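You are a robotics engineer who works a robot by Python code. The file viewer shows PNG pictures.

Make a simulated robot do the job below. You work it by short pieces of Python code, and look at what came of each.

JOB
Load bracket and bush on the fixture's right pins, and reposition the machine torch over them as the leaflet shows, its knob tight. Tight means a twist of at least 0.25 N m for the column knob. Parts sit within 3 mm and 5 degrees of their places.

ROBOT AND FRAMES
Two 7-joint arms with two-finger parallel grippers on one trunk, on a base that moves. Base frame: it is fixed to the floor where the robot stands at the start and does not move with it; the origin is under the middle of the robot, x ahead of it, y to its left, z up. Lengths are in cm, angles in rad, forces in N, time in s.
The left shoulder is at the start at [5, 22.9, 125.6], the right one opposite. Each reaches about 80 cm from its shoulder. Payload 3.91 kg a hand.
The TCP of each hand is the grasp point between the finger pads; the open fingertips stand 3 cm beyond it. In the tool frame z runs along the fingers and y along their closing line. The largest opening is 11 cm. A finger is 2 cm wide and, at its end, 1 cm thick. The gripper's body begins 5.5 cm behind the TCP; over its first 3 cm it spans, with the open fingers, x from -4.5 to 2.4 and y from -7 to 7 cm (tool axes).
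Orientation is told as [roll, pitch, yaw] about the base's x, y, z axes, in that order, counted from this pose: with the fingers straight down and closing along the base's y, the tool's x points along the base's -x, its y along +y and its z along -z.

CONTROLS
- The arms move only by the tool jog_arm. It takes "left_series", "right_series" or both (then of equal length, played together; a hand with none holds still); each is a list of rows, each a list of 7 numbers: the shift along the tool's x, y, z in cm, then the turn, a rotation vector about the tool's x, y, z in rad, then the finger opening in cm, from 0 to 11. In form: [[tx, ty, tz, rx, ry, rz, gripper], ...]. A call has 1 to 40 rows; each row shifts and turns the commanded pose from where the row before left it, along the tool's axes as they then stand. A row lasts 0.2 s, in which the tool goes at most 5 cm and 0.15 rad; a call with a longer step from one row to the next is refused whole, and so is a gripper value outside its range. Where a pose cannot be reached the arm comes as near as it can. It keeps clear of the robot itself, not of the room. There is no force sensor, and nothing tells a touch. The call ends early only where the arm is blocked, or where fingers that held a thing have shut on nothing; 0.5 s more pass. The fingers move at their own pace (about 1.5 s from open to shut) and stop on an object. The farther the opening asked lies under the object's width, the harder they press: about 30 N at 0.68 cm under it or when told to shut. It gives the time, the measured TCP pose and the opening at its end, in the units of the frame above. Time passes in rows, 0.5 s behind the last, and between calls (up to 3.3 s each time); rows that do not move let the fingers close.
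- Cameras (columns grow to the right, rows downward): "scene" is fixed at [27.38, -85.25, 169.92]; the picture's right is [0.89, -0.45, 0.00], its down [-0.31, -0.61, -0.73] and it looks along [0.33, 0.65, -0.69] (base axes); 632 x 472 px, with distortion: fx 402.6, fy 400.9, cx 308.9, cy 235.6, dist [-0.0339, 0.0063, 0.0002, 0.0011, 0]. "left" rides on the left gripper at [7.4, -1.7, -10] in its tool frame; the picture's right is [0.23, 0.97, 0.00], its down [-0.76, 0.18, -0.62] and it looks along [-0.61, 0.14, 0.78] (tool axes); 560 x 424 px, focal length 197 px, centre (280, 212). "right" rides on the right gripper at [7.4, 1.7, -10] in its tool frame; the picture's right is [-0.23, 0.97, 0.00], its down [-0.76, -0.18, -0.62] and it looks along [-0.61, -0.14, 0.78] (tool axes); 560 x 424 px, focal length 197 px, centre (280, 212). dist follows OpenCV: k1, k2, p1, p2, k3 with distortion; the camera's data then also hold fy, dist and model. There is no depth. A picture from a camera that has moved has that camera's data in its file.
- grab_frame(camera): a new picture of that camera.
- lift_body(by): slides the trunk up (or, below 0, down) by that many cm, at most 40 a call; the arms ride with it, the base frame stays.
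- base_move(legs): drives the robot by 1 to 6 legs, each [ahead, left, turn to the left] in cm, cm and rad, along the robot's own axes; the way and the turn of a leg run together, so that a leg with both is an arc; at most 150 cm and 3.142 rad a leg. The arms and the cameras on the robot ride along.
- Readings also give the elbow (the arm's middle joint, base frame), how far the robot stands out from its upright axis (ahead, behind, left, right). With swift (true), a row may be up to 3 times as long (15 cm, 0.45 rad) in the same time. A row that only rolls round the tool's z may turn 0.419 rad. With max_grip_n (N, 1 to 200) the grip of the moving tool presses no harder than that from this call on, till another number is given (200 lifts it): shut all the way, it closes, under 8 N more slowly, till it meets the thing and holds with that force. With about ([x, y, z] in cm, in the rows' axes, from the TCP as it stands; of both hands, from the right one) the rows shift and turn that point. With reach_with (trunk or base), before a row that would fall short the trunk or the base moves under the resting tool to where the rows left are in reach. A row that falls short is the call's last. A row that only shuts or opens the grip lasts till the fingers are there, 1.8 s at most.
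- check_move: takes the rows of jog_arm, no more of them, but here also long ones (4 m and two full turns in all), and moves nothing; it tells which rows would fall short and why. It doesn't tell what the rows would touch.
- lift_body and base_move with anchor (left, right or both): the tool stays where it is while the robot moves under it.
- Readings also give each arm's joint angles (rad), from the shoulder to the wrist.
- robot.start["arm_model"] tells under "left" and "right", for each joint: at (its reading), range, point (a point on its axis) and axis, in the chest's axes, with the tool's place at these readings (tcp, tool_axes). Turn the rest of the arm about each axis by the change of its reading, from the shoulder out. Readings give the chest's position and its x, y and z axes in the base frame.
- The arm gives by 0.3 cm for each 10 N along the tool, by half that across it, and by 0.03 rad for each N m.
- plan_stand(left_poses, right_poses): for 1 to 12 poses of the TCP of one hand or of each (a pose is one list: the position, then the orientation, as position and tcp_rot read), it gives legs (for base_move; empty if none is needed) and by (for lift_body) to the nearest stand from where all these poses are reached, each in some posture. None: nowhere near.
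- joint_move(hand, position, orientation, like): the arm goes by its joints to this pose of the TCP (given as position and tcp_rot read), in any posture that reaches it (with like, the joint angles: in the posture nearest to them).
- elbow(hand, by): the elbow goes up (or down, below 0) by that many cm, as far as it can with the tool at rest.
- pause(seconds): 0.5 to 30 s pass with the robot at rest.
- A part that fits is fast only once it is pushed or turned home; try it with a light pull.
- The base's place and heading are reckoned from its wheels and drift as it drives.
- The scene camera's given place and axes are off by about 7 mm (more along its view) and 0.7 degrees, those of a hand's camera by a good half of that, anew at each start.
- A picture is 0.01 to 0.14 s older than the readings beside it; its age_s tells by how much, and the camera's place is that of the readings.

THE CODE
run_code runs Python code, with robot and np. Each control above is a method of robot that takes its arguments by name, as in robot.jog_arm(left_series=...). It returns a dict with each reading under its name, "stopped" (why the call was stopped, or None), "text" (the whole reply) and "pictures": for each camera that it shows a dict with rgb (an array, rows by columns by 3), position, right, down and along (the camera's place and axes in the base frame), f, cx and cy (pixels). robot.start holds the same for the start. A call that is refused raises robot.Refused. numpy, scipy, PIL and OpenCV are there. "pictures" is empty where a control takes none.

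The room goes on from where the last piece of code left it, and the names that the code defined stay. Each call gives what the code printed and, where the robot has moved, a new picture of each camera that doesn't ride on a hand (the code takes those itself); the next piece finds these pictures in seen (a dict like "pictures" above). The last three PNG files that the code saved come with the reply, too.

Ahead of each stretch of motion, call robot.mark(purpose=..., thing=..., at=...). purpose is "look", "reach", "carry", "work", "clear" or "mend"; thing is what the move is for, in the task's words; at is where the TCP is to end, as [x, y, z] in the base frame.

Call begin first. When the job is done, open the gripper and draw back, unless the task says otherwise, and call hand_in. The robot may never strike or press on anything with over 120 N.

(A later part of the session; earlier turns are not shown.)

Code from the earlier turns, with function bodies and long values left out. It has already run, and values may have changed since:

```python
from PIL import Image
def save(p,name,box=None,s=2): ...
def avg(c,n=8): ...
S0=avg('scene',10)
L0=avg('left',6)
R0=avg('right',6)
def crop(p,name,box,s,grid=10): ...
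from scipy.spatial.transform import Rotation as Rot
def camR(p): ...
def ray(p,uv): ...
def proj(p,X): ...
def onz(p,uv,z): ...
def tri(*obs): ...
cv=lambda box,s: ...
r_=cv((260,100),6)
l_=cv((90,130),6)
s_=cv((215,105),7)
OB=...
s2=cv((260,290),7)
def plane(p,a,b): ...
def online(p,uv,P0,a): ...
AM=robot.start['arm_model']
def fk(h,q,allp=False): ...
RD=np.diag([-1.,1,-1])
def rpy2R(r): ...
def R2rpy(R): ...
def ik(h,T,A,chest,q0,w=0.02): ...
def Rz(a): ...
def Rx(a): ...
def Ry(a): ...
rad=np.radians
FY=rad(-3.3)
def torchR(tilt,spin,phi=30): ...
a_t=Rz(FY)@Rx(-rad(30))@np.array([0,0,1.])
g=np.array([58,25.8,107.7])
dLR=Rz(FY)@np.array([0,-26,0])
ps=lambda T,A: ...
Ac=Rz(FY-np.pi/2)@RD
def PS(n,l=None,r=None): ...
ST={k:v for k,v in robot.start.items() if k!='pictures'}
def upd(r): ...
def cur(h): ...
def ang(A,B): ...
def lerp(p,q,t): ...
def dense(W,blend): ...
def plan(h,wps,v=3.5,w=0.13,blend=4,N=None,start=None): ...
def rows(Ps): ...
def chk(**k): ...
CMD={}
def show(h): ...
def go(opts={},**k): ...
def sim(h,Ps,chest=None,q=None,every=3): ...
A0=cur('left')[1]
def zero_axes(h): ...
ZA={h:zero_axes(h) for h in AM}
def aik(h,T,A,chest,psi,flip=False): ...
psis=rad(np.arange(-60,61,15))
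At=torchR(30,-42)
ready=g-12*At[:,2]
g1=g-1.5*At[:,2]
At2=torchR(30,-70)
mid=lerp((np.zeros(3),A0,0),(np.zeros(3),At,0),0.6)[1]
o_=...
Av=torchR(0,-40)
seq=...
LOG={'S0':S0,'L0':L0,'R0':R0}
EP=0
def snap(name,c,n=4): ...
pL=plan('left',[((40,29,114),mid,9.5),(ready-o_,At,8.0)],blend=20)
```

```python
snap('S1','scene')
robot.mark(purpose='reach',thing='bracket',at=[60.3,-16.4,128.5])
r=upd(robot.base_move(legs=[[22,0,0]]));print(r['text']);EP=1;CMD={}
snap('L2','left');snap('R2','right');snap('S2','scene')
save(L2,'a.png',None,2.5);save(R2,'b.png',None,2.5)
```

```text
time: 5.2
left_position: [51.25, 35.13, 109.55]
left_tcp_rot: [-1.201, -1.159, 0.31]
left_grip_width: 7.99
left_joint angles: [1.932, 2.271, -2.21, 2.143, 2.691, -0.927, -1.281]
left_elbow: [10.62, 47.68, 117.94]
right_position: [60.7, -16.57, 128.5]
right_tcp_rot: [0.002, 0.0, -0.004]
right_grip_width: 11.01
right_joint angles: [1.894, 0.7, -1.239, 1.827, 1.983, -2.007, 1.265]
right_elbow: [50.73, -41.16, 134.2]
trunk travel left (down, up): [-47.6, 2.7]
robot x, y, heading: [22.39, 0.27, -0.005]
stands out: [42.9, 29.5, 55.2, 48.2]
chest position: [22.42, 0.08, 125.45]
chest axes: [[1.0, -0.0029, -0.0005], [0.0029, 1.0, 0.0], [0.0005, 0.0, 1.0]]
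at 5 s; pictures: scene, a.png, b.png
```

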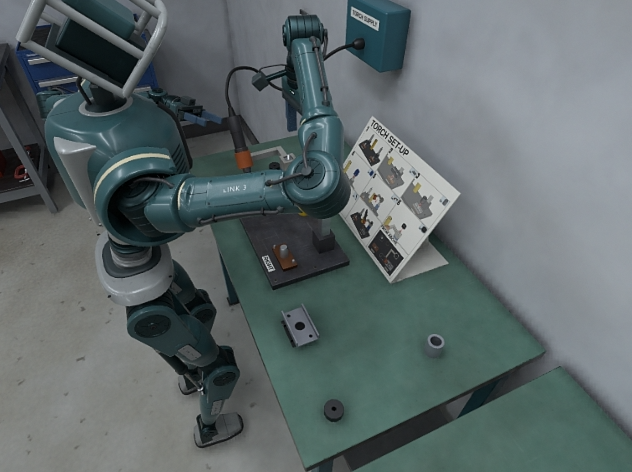

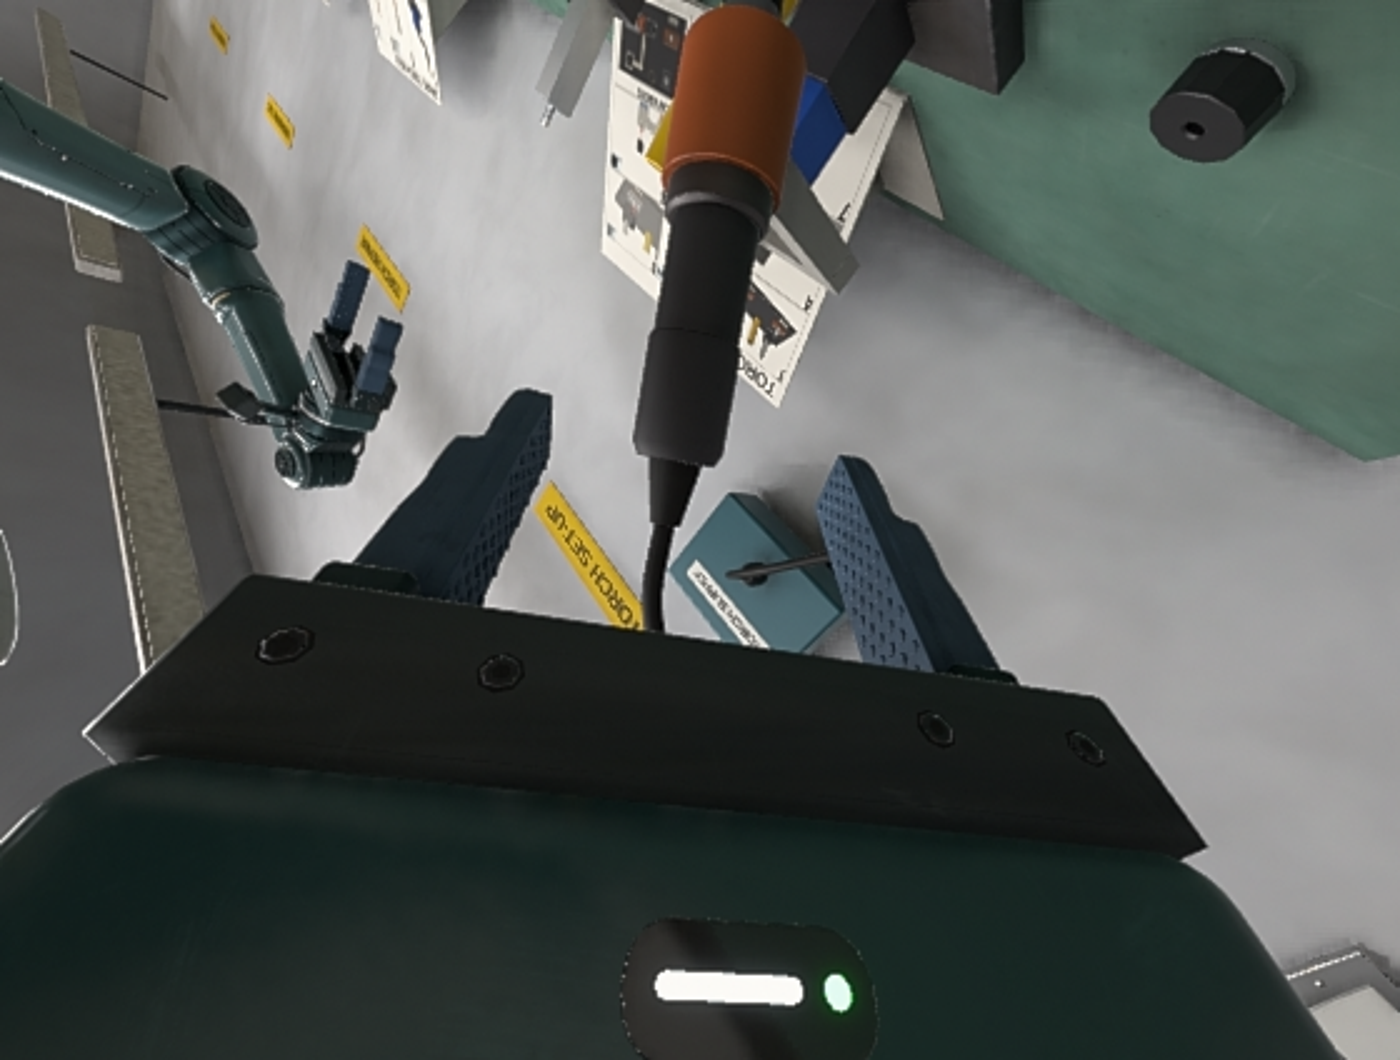

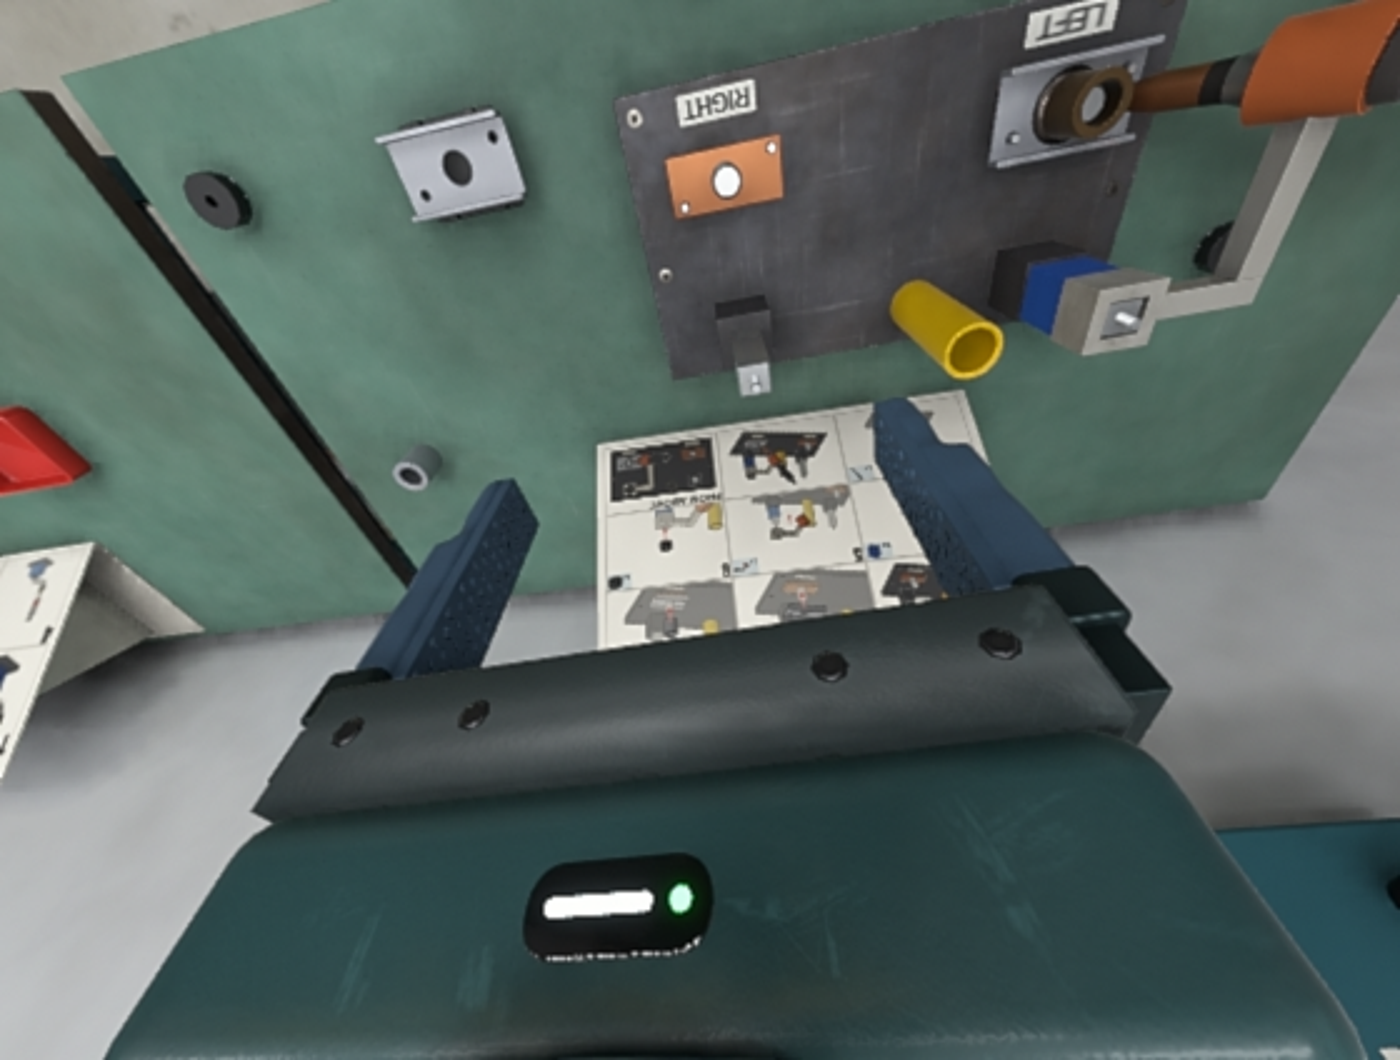

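```python
def gam(p,g=0.5):return (255*(p['rgb']/255.)**g).astype(np.uint8)
crop(gam(L2),'a.png',(220,0,360,230),5.5)
crop(R2,'b.png',(230,0,560,170),4.6)
Image.fromarray(R2['rgb']).crop((230,150,400,265)).rotate(180).resize((1360,920),Image.LANCZOS).save('c.png')
```

```text
at 5 s; pictures: a.png, b.png, c.png
```

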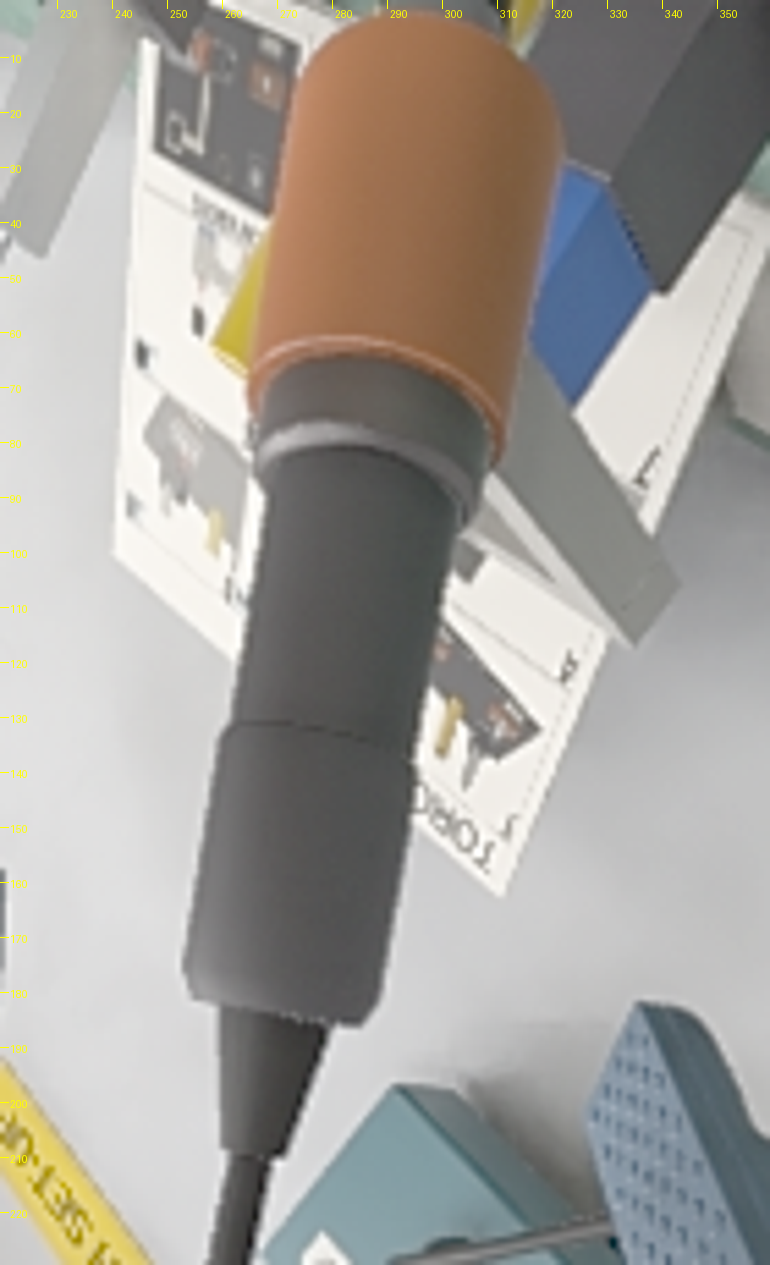

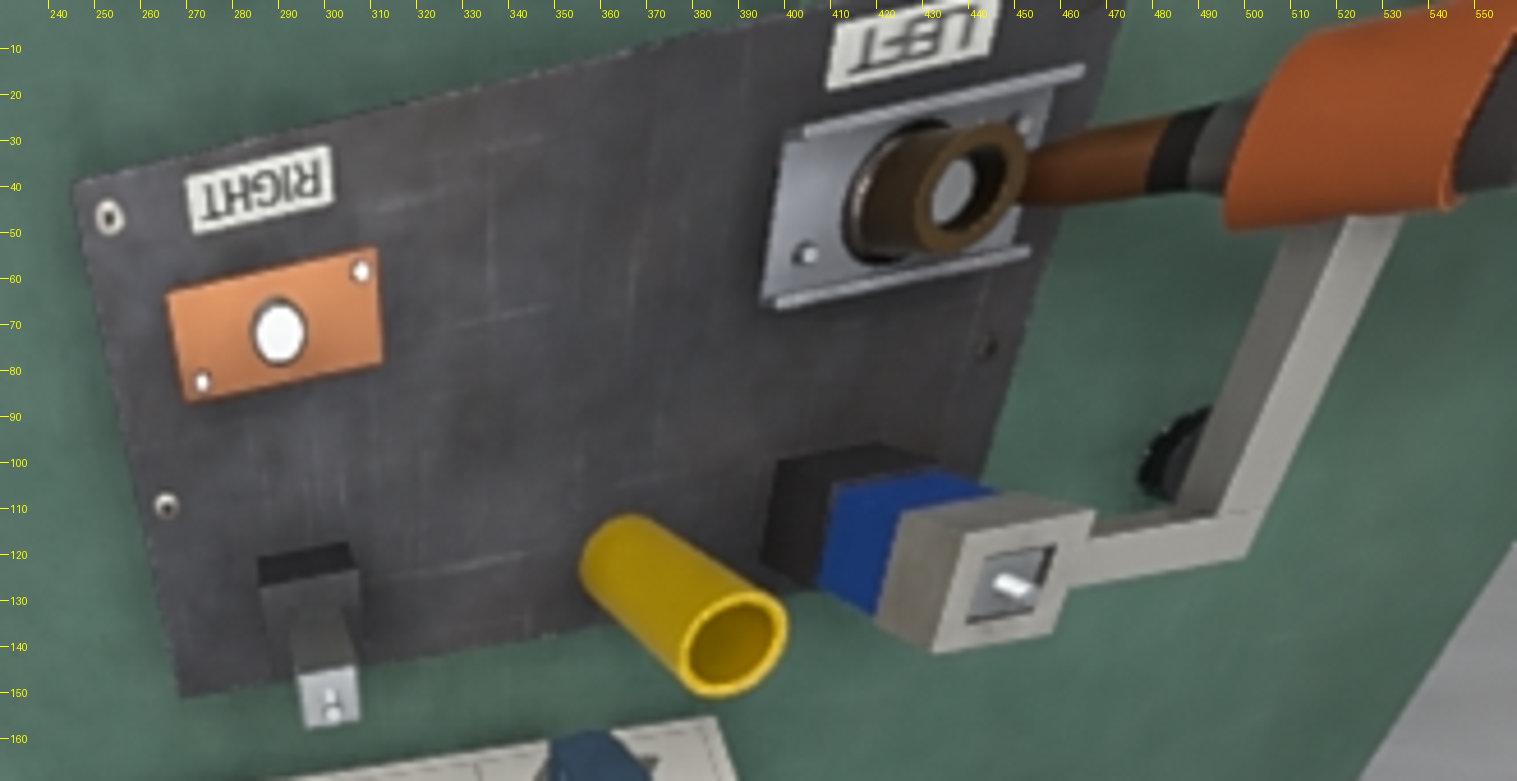

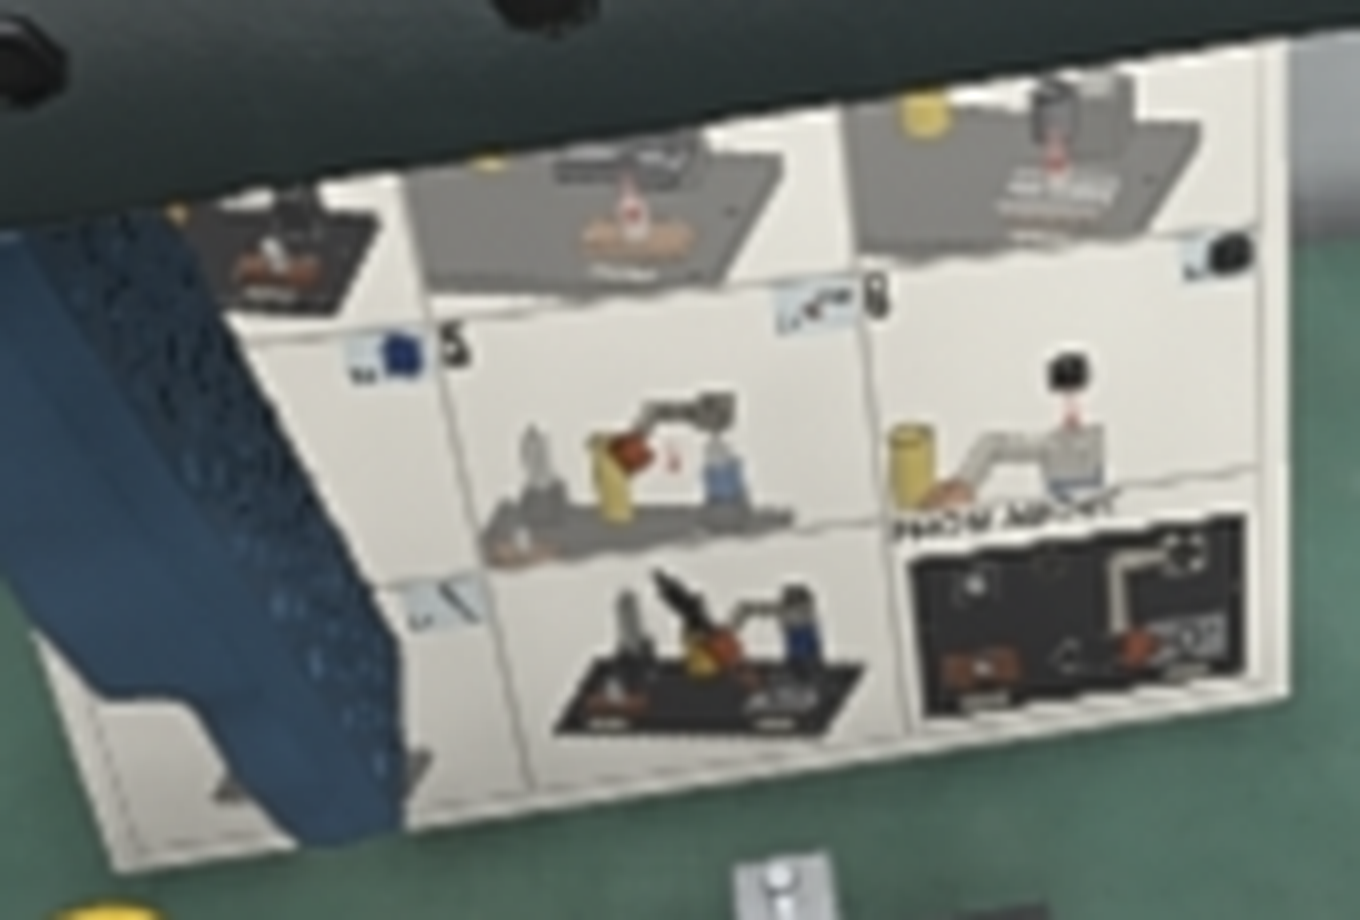

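```python
Ab=Rz(FY+np.pi/2)@RD
p=plan('right',[([50.2,-34.8,101],Ab,8.0)])
chk(right=p+[(np.array(T),Ab,8) for T in [(50.2,-34.8,90),(50.2,-34.8,100),(56,-13.2,100),(56,-13.2,91)]])
robot.mark(purpose='reach',thing='bracket',at=[50.2,-34.8,101])
go(right=p)
snap('R3','right');snap('S3','scene');save(R3,'a.png',None,2.5)
```

```text
every row is in reach
right [ 50.09 -34.75 101.18] rpy [-0.002, -0.001, 1.513] w 7.95 q [ 1.4   1.63 -1.64  2.39  1.41 -1.4  -0.74] elbow [ 27.57 -53.87 125.48]
   err [-0.11  0.05  0.18] rot mrad [ 0.88 -2.05 -0.2 ]
t 8.6 stopped None chest [22.42, 0.09, 125.48]
at 9 s; pictures: scene, a.png
```

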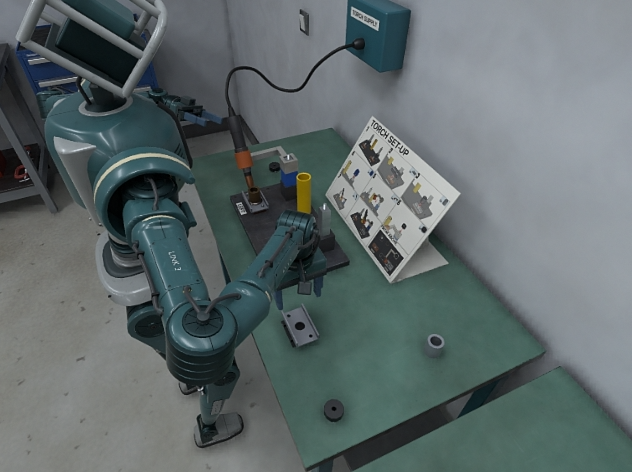

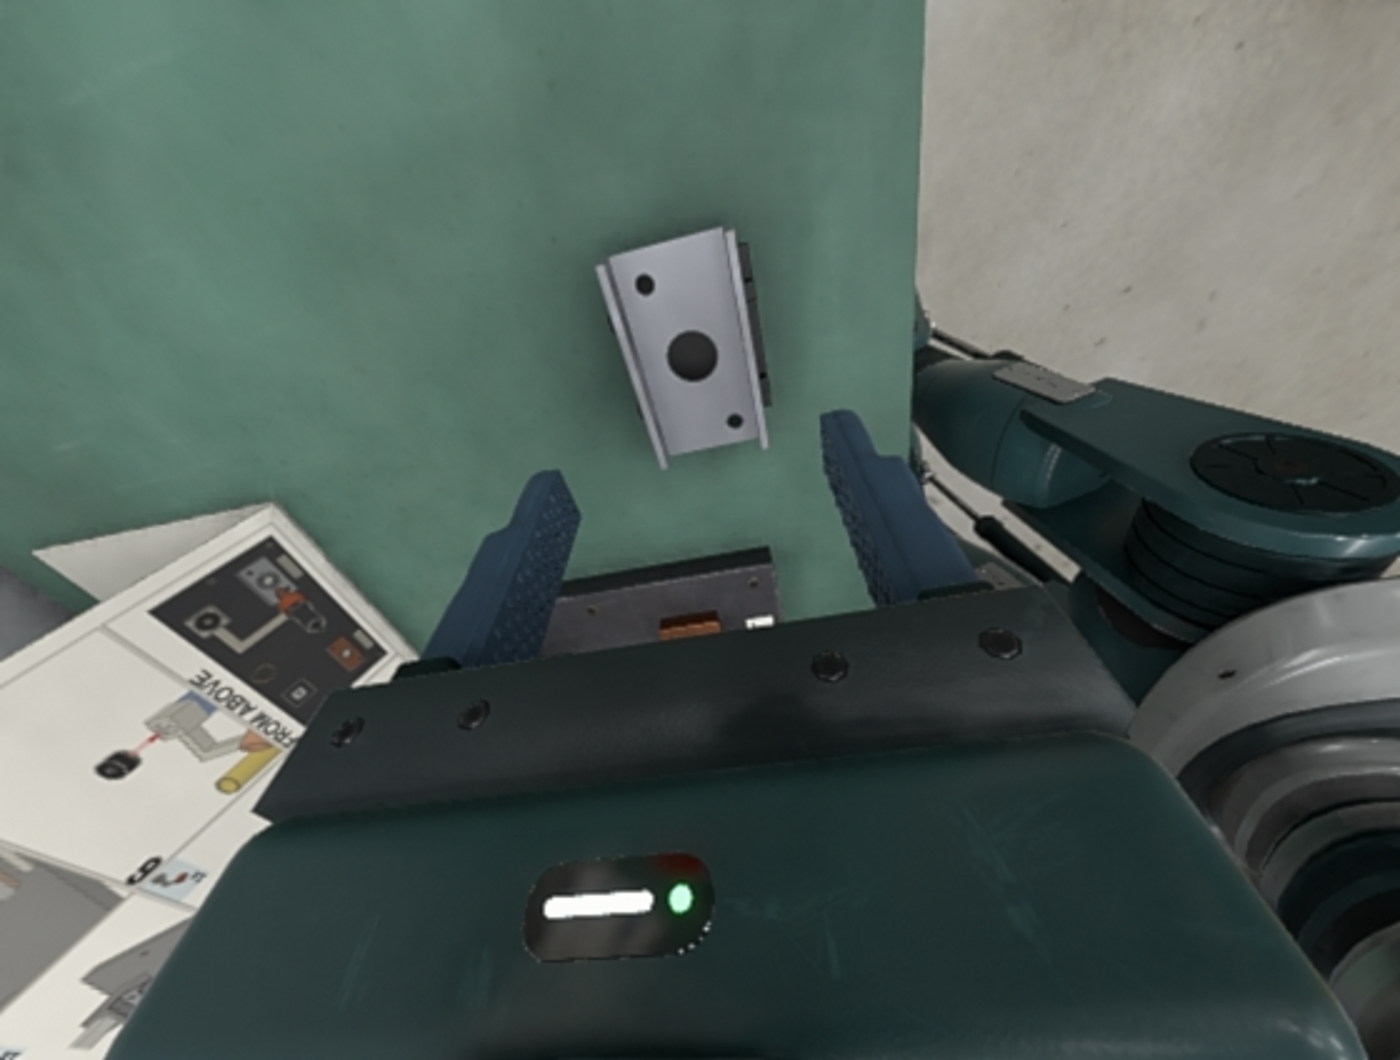

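```python
crop(gam(R3,0.7),'a.png',(195,80,355,265),7)
crop(gam(R2,0.7),'b.png',(60,25,230,220),6.5)
Image.fromarray(R3['rgb']).crop((0,195,180,390)).resize((1260,1365),Image.LANCZOS).rotate(-135).save('c.png')
```

```text
at 9 s; pictures: a.png, b.png, c.png
```

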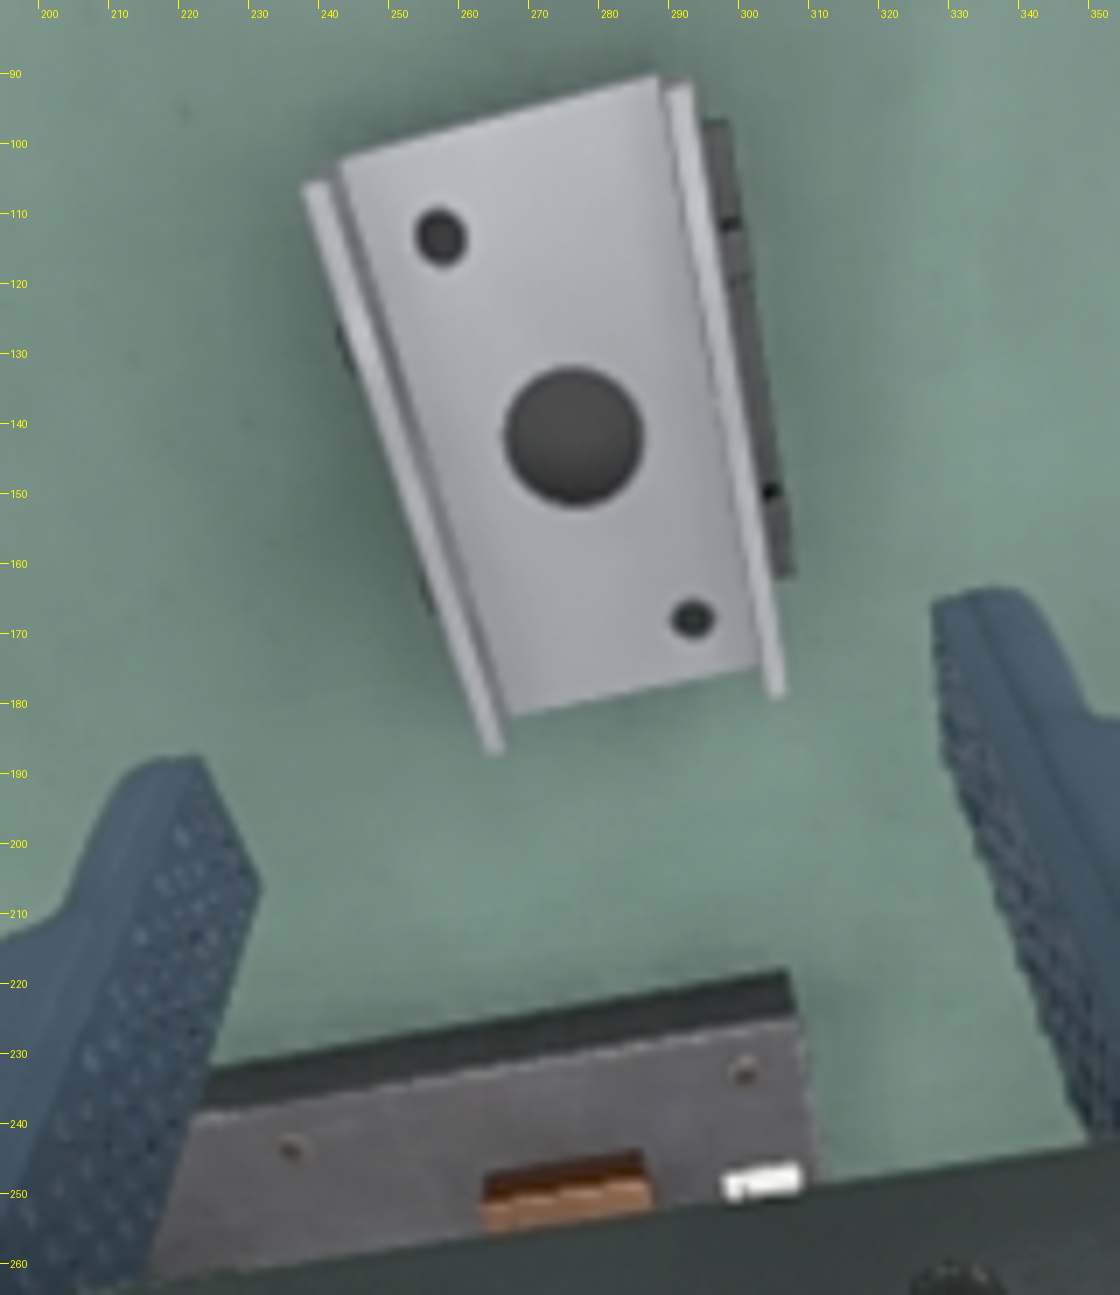

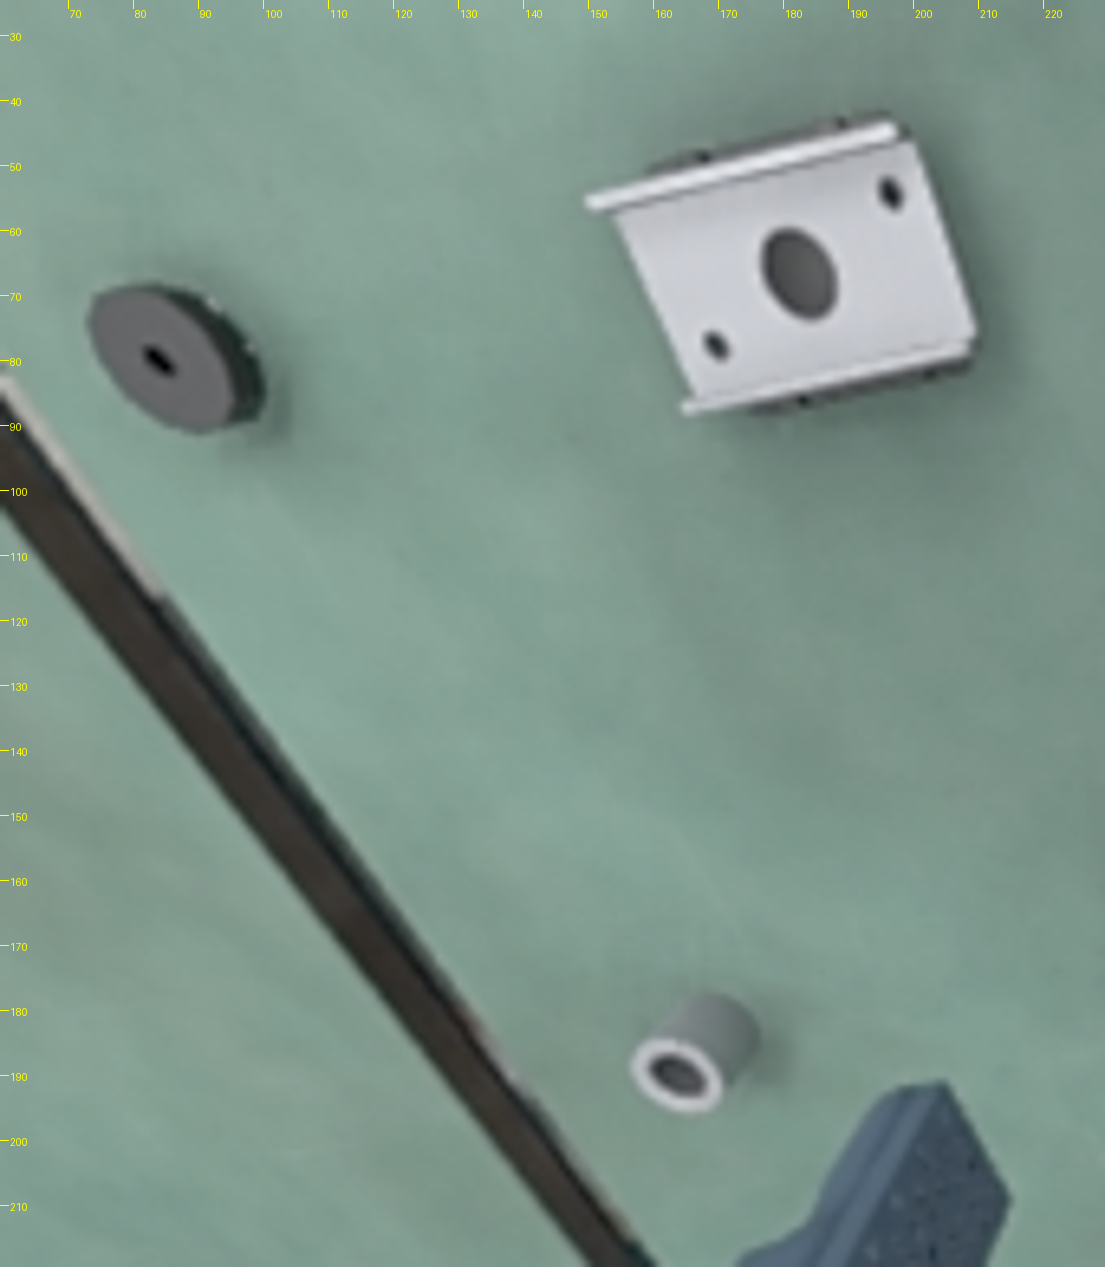

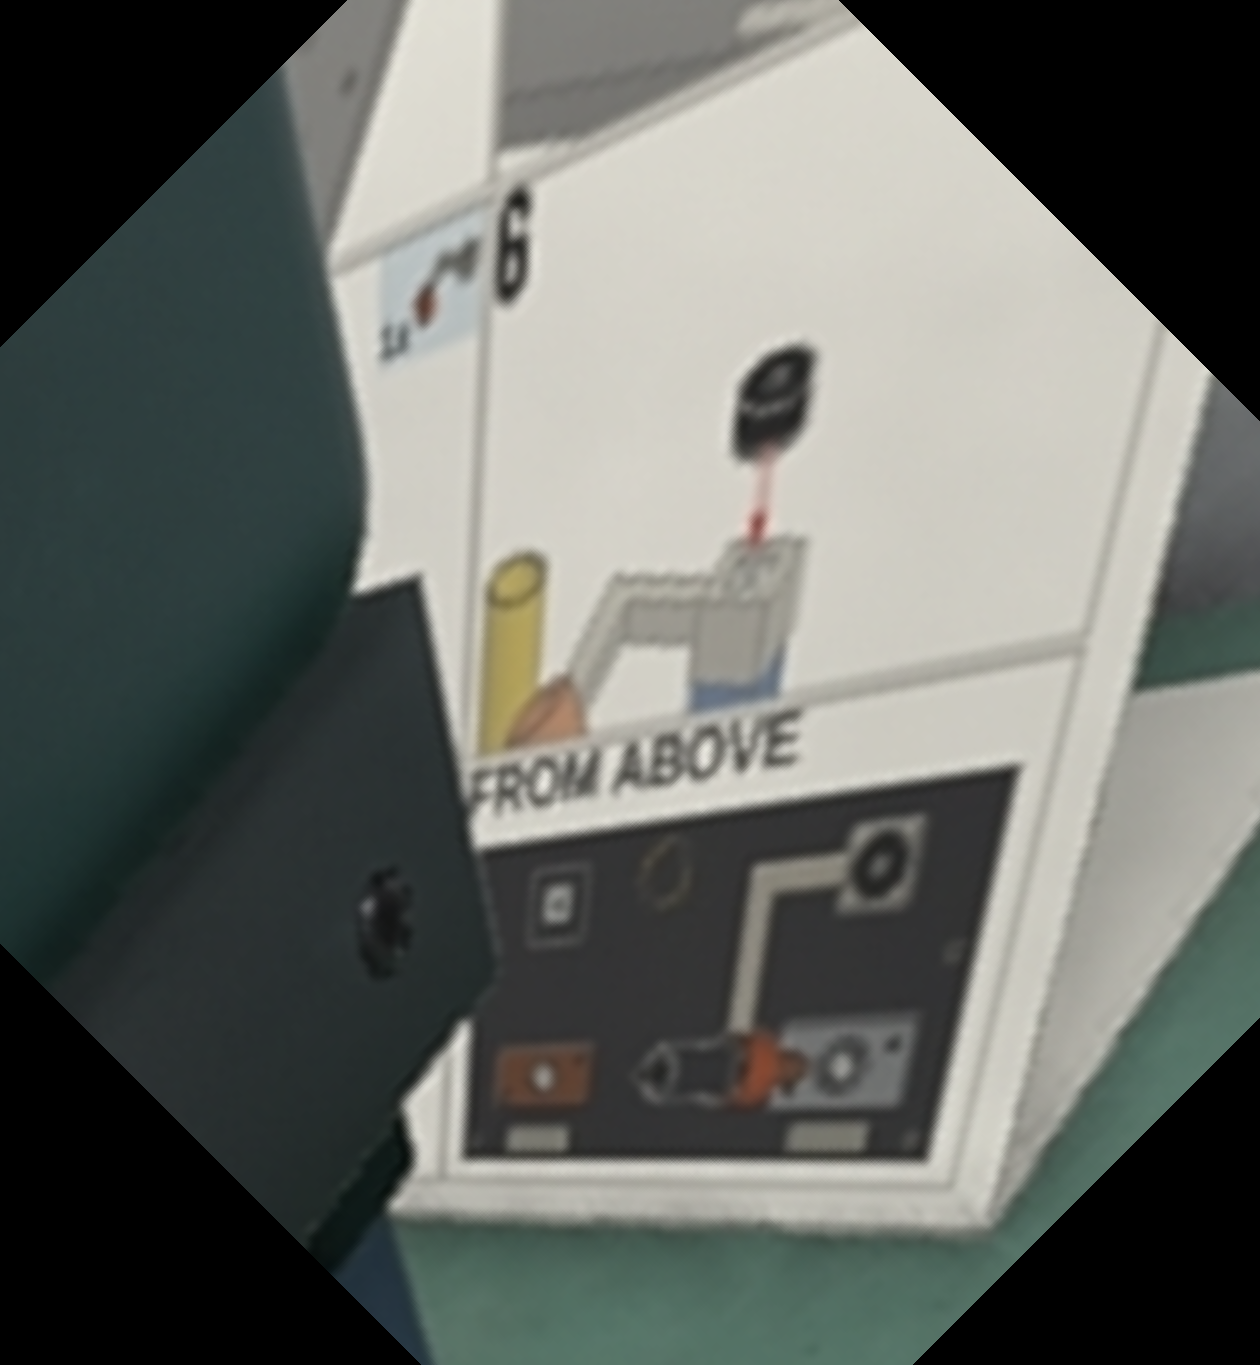

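```python
crop(gam(L1,0.6),'a.png',(240,0,490,165),6)
crop(gam(L2,0.6),'b.png',(440,0,540,80),10)
crop(gam(R3,0.8),'c.png',(25,265,105,325),16)
```

```text
at 9 s; pictures: a.png, b.png, c.png
```

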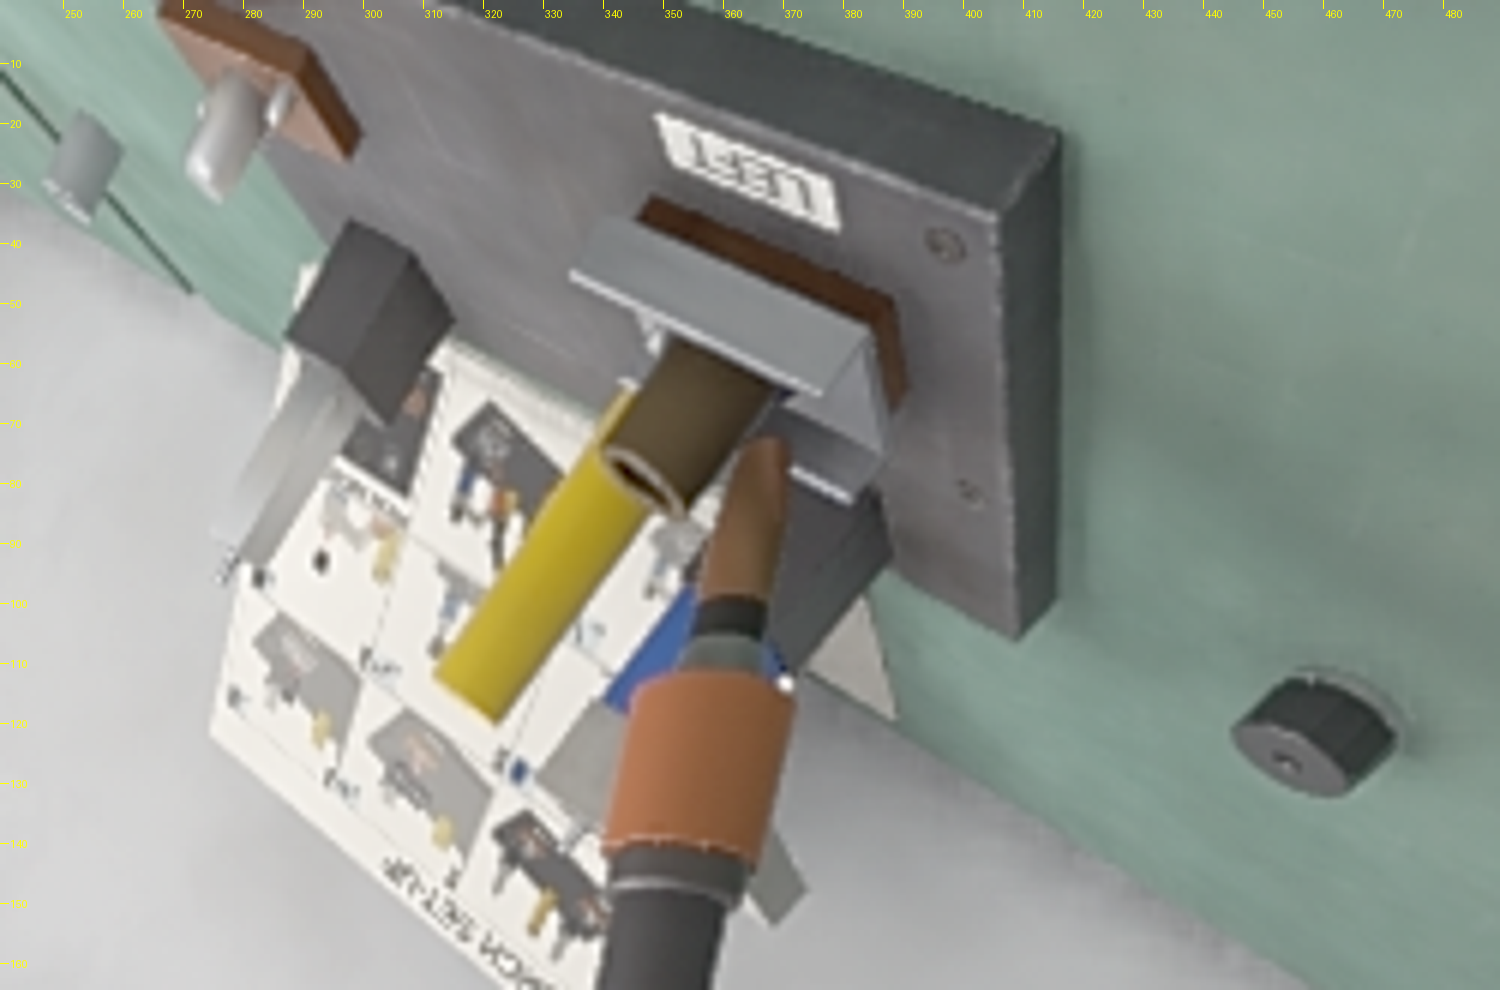

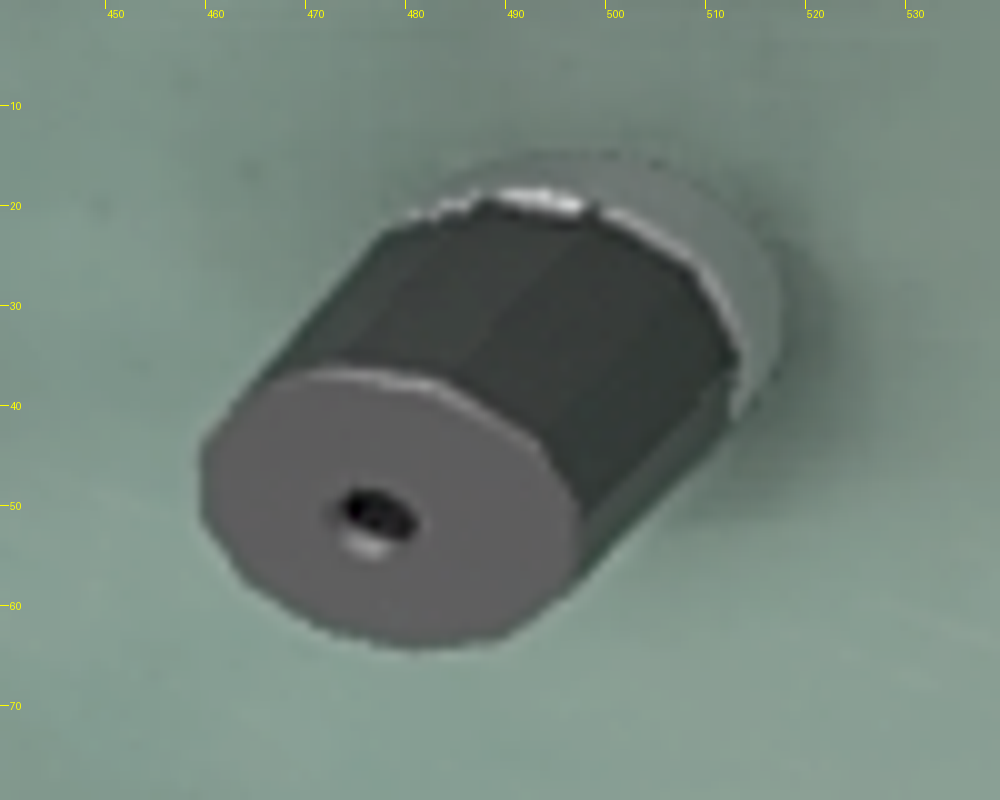

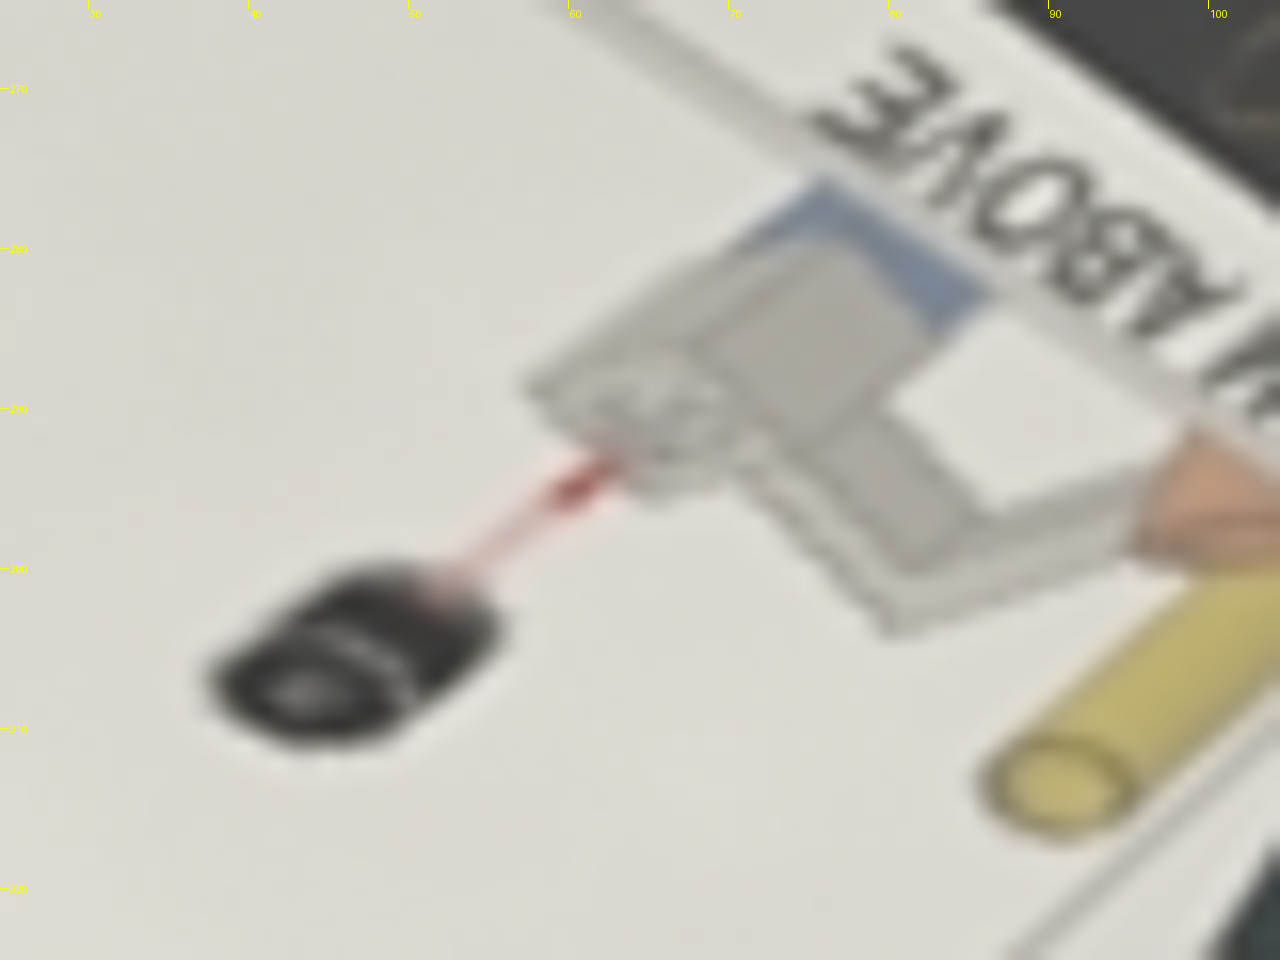

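```python
PAR={};PRI={}
def par(k,v,s=None):
    PAR[k]=float(v);PRI[k]=(float(v),5.0 if s is None else s)
for k,v in dict(fx=61.8,fy=-0.3,fz=87.8,fa=FY,px=11.5,py=21,pt=2,sx1=10,sy1=19.5,sx2=1.2,xp=-5,Y=13,qx=2.2,qy=4.6,zq=1,ax=-1.4,ay=3.7,bx=1.4,by=-3.7,zpin=2.5,zc=4.8,xc=7,hb=2.2,zb=5,hc=1.1,zcol=14.3,zs=15.8,hs=2.1,zh=14.5,zsp=10,hdx=0,hdy=0,hda=0,tx=8.3,ty=4,zt=13.6,Bx=50.1,By=-34.8,Bz=87.6,Ba=FY,bl=5,bw=2.8,bwi=2.5,bh=1.4,hax=-1.4,hay=3.7,hbx=1.4,hby=-3.7).items():par(k,v)
for k in ['hdx','hdy']:par(k,0,0.1)
par('hda',0,0.02)
FREE={'bush':(75.4,-54,90),'knobR':(47.6,-56.2,88),'knobL':(72.4,32,88),'bushL':(57.6,13,93.7),'armElbowOut':(71,21.6,101.5)}
for k,v in FREE.items():
    for i in range(3):par(k+str(i),v[i])
for c,s1,s2_ in [('left',0.25,0.005),('right',0.25,0.005),('scene',0.6,0.009)]:
    for i in range(6):par(c+str(i),0,s1 if i<3 else s2_)
par('e0',0,0.5);par('e1',0,0.5);par('e2',0,0.01)
par('ftx',0.8,0.3);par('ftz',3.0,0.1);par('ftd',0,0.05)
SG={'NR':(-1,-1),'NL':(-1,1),'FR':(1,-1),'FL':(1,1)}
def rz(a):c,s=np.cos(a),np.sin(a);return np.array([[c,-s,0],[s,c,0],[0,0,1]])
def brpts(v):
    B={'brC':(0,0,0),'brA':(v['hax'],v['hay'],0),'brB':(v['hbx'],v['hby'],0)}
    for k,(a,b) in SG.items():
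        B['br'+k]=(a*v['bw'],b*v['bl'],v['bh']);B['bri'+k]=(a*v['bwi'],b*v['bl'],v['bh']);B['brf'+k]=(a*v['bwi'],b*v['bl'],0)
    return B
EXTRA=[]
def model(v):
    Y=v['Y'];F={'scrNR':(-v['sx1'],-v['sy1'],0.1),'scrNL':(-v['sx1'],v['sy1'],0.1),'scrR':(v['sx2'],-v['sy1'],0.1),'scrL':(v['sx2'],v['sy1'],0.1),
     'pinC':(v['xp'],-Y,v['zc']),'pinA':(v['xp']+v['ax'],-Y+v['ay'],v['zpin']),'pinB':(v['xp']+v['bx'],-Y+v['by'],v['zpin']),
     'studR':(v['xc'],-Y,v['zs']),'studL':(v['xc'],Y,v['zs']),'tube':(v['tx'],v['ty'],v['zt'])}
    for k,(a,b) in SG.items():
        F['c'+k]=(a*v['px'],b*v['py'],0);F['cb'+k]=(a*v['px'],b*v['py'],-v['pt'])
        F['pad'+k]=(v['xp']+a*v['qx'],-Y+b*v['qy'],v['zq']);F['padb'+k]=(v['xp']+a*v['qx'],-Y+b*v['qy'],0)
        for n,y in (('R',-Y),('L',Y)):
            F[n+'bb'+k]=(v['xc']+a*v['hb'],y+b*v['hb'],0);F[n+'bt'+k]=(v['xc']+a*v['hb'],y+b*v['hb'],v['zb'])
            F[n+'ct'+k]=(v['xc']+a*v['hc'],y+b*v['hc'],v['zcol']);F[n+'cb'+k]=(v['xc']+a*v['hc'],y+b*v['hc'],v['zb'])
        d=rz(v['hda'])@[a*v['hs'],b*v['hs'],0]+[v['xc']+v['hdx'],Y+v['hdy'],0]
        F['slt'+k]=d+[0,0,v['zh']];F['slb'+k]=d+[0,0,v['zsp']]
    R=rz(v['fa']);o=np.array([v['fx'],v['fy'],v['fz']])
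    M=dict(zip(F,np.array(list(F.values()))@R.T+o))
    B=brpts(v);M.update(zip(B,np.array(list(B.values()))@rz(v['Ba']).T+[v['Bx'],v['By'],v['Bz']]))
    for k in FREE:M[k]=np.array([v[k+str(i)] for i in range(3)])
    for f in EXTRA:f(v,M)
    return M
OBS={}
def add(pic,conv,**k):
    d=OBS.setdefault(pic,{})
    for n,u in k.items():d[n]=conv(*u)
    if pic+'_0' not in PAR and LOG[pic]['cam']!='scene':
        for i in range(6):par(pic+'_%d'%i,0,0.04 if i<3 else 0.0018)
for k,v in OB.items():
    if k in('sleeveNL',):continue
    for p_,uv in v:
        nm=[n for n in LOG if LOG[n] is p_][0];add(nm,lambda a,b:np.array([a,b]),**{k:uv})
add('R2',cv((230,0),4.6),cNR=(73,185),cFR=(180,698),scrNR=(109,216),scrR=(166,505),scrL=(986,346),pinC=(279,332),pinA=(361,271),pinB=(202,381),padNR=(165,295),padNL=(376,246),padFL=(383,361),padFR=(185,404),RbtNR=(259,588),RbtNL=(358,569),RbbNR=(258,559),RbbNL=(350,542),RctNR=(297,675),RctNL=(354,665),RctFL=(359,720),RctFR=(305,729),studR=(333,713),tube=(733,642),sltNR=(965,533),sltNL=(1095,508),sltFL=(1053,633),sltFR=(933,653),slbNR=(902,513),slbFR=(877,618),LbbNR=(779,461),LbbNL=(878,442),LbbFR=(760,556),studL=(1027,590),armElbowOut=(1245,557),bushL=(968,187))
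add('R2',cv((60,25),6.5),brC=(799,274),brA=(891,192),brB=(716,345),brNR=(583,196),brNL=(894,121),brFL=(970,351),brFR=(684,416),knobR=(159,360),bush=(677,1076),f_pm=(946,1080),f_mm=(1012,1198))
add('R3',cv((195,80),7),brC=(573,439),brB=(441,237),brA=(692,618),brFR=(301,186),brNR=(692,81),brNL=(787,697),brFL=(486,756),briFR=(327,179),briNR=(666,87),briNL=(769,700),briFL=(505,753),brfFR=(339,161),brfNR=(658,74),brfNL=(762,665),brfFL=(508,716),cNR=(797,1018),cbNR=(788,968),scrNR=(745,1071),scrR=(291,1147),padNR=(649,1178),padFR=(483,1205),f_pm=(203,754),f_mm=(263,885),f_pp=(930,602))
add('L1',cv((240,0),6),cNL=(998,217),cbNL=(1062,130),cFL=(1016,641),cbFL=(1057,597),scrNL=(944,245),scrL=(970,490),knobL=(1287,760),bushL=(644,481),tube=(466,700),pinC=(203,186),RbbNR=(352,219),RbbNL=(411,251),RbbFL=(455,322),RbtNR=(286,335),RbtNL=(345,370),RbtFL=(393,428),padNR=(160,15),padNL=(297,76),padFL=(349,160),bush=(67,203))
add('L2',cv((440,0),10),knobL=(380,520));add('L2',cv((220,0),5.5),armElbowOut=(636,646),LbtNL=(610,181),LbtFL=(667,294))
add('L2',cv((0,0),2.5),studR=(545,124),cFL=(998,94),cbFL=(1025,60))
add('S0',s_,cbNR=(411,1295),cbFR=(940,1116),padNR=(477,1150),padFR=(577,1122),padNL=(400,996),padFL=(492,968),RbbNR=(731,1040),RbbFR=(833,1007),RbbNL=(683,957),RbtNR=(731,938),RbtFR=(839,908),RbtNL=(681,860),RctNR=(751,745),RctFR=(810,730),RctNL=(727,708),tube=(622,500),sltNR=(487,407),sltFR=(580,381),sltFL=(543,336),sltNL=(453,360),slbNR=(491,482),slbFR=(580,460),LbbNR=(497,670),studL=(514,350))
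add('S0',s2,bush=(1232,358))
add('R0',r_,padNR=(168,383),padNL=(376,345),padFL=(379,432),padFR=(180,463),RbbNR=(246,576),RbbNL=(338,562),RbtNR=(250,636),RbtNL=(351,621),RctNR=(299,774),RctNL=(357,767),sltNL=(1048,668))
add('L0',l_,cbNR=(139,97),cbNL=(1245,373),LbbNR=(932,620),LbbNL=(1026,631))
# nominal mounts
MNT={}
for h,ns in [('left',['L0','L1','L2']),('right',['R0','R2','R3'])]:
    for n in ns:
        T,A=LOG[n]['tool'];print(n,A.T@(LOG[n]['position']-T),np.round(Rot.from_matrix(A.T@camR(LOG[n])).as_rotvec(),4).tolist())
    MNT[h]=(np.mean([LOG[n]['tool'][1].T@(LOG[n]['position']-LOG[n]['tool'][0]) for n in ns],0),Rot.from_matrix([LOG[n]['tool'][1].T@camR(LOG[n]) for n in ns]).mean().as_matrix())
```

```text
L0 [ 7.37 -1.6  -9.99] [-0.5689, -0.4486, 1.2873]
L1 [  7.39  -1.73 -10.03] [-0.5674, -0.4495, 1.2867]
L2 [ 7.52 -1.56 -9.94] [-0.5677, -0.4514, 1.2888]
R0 [  7.45   1.74 -10.04] [-0.478, -0.602, 1.7214]
R2 [  7.39   1.86 -10.19] [-0.4755, -0.6018, 1.7239]
R3 [  7.36   1.72 -10.  ] [-0.4791, -0.6009, 1.7227]
at 9 s; pictures: none, as the robot has not moved
```

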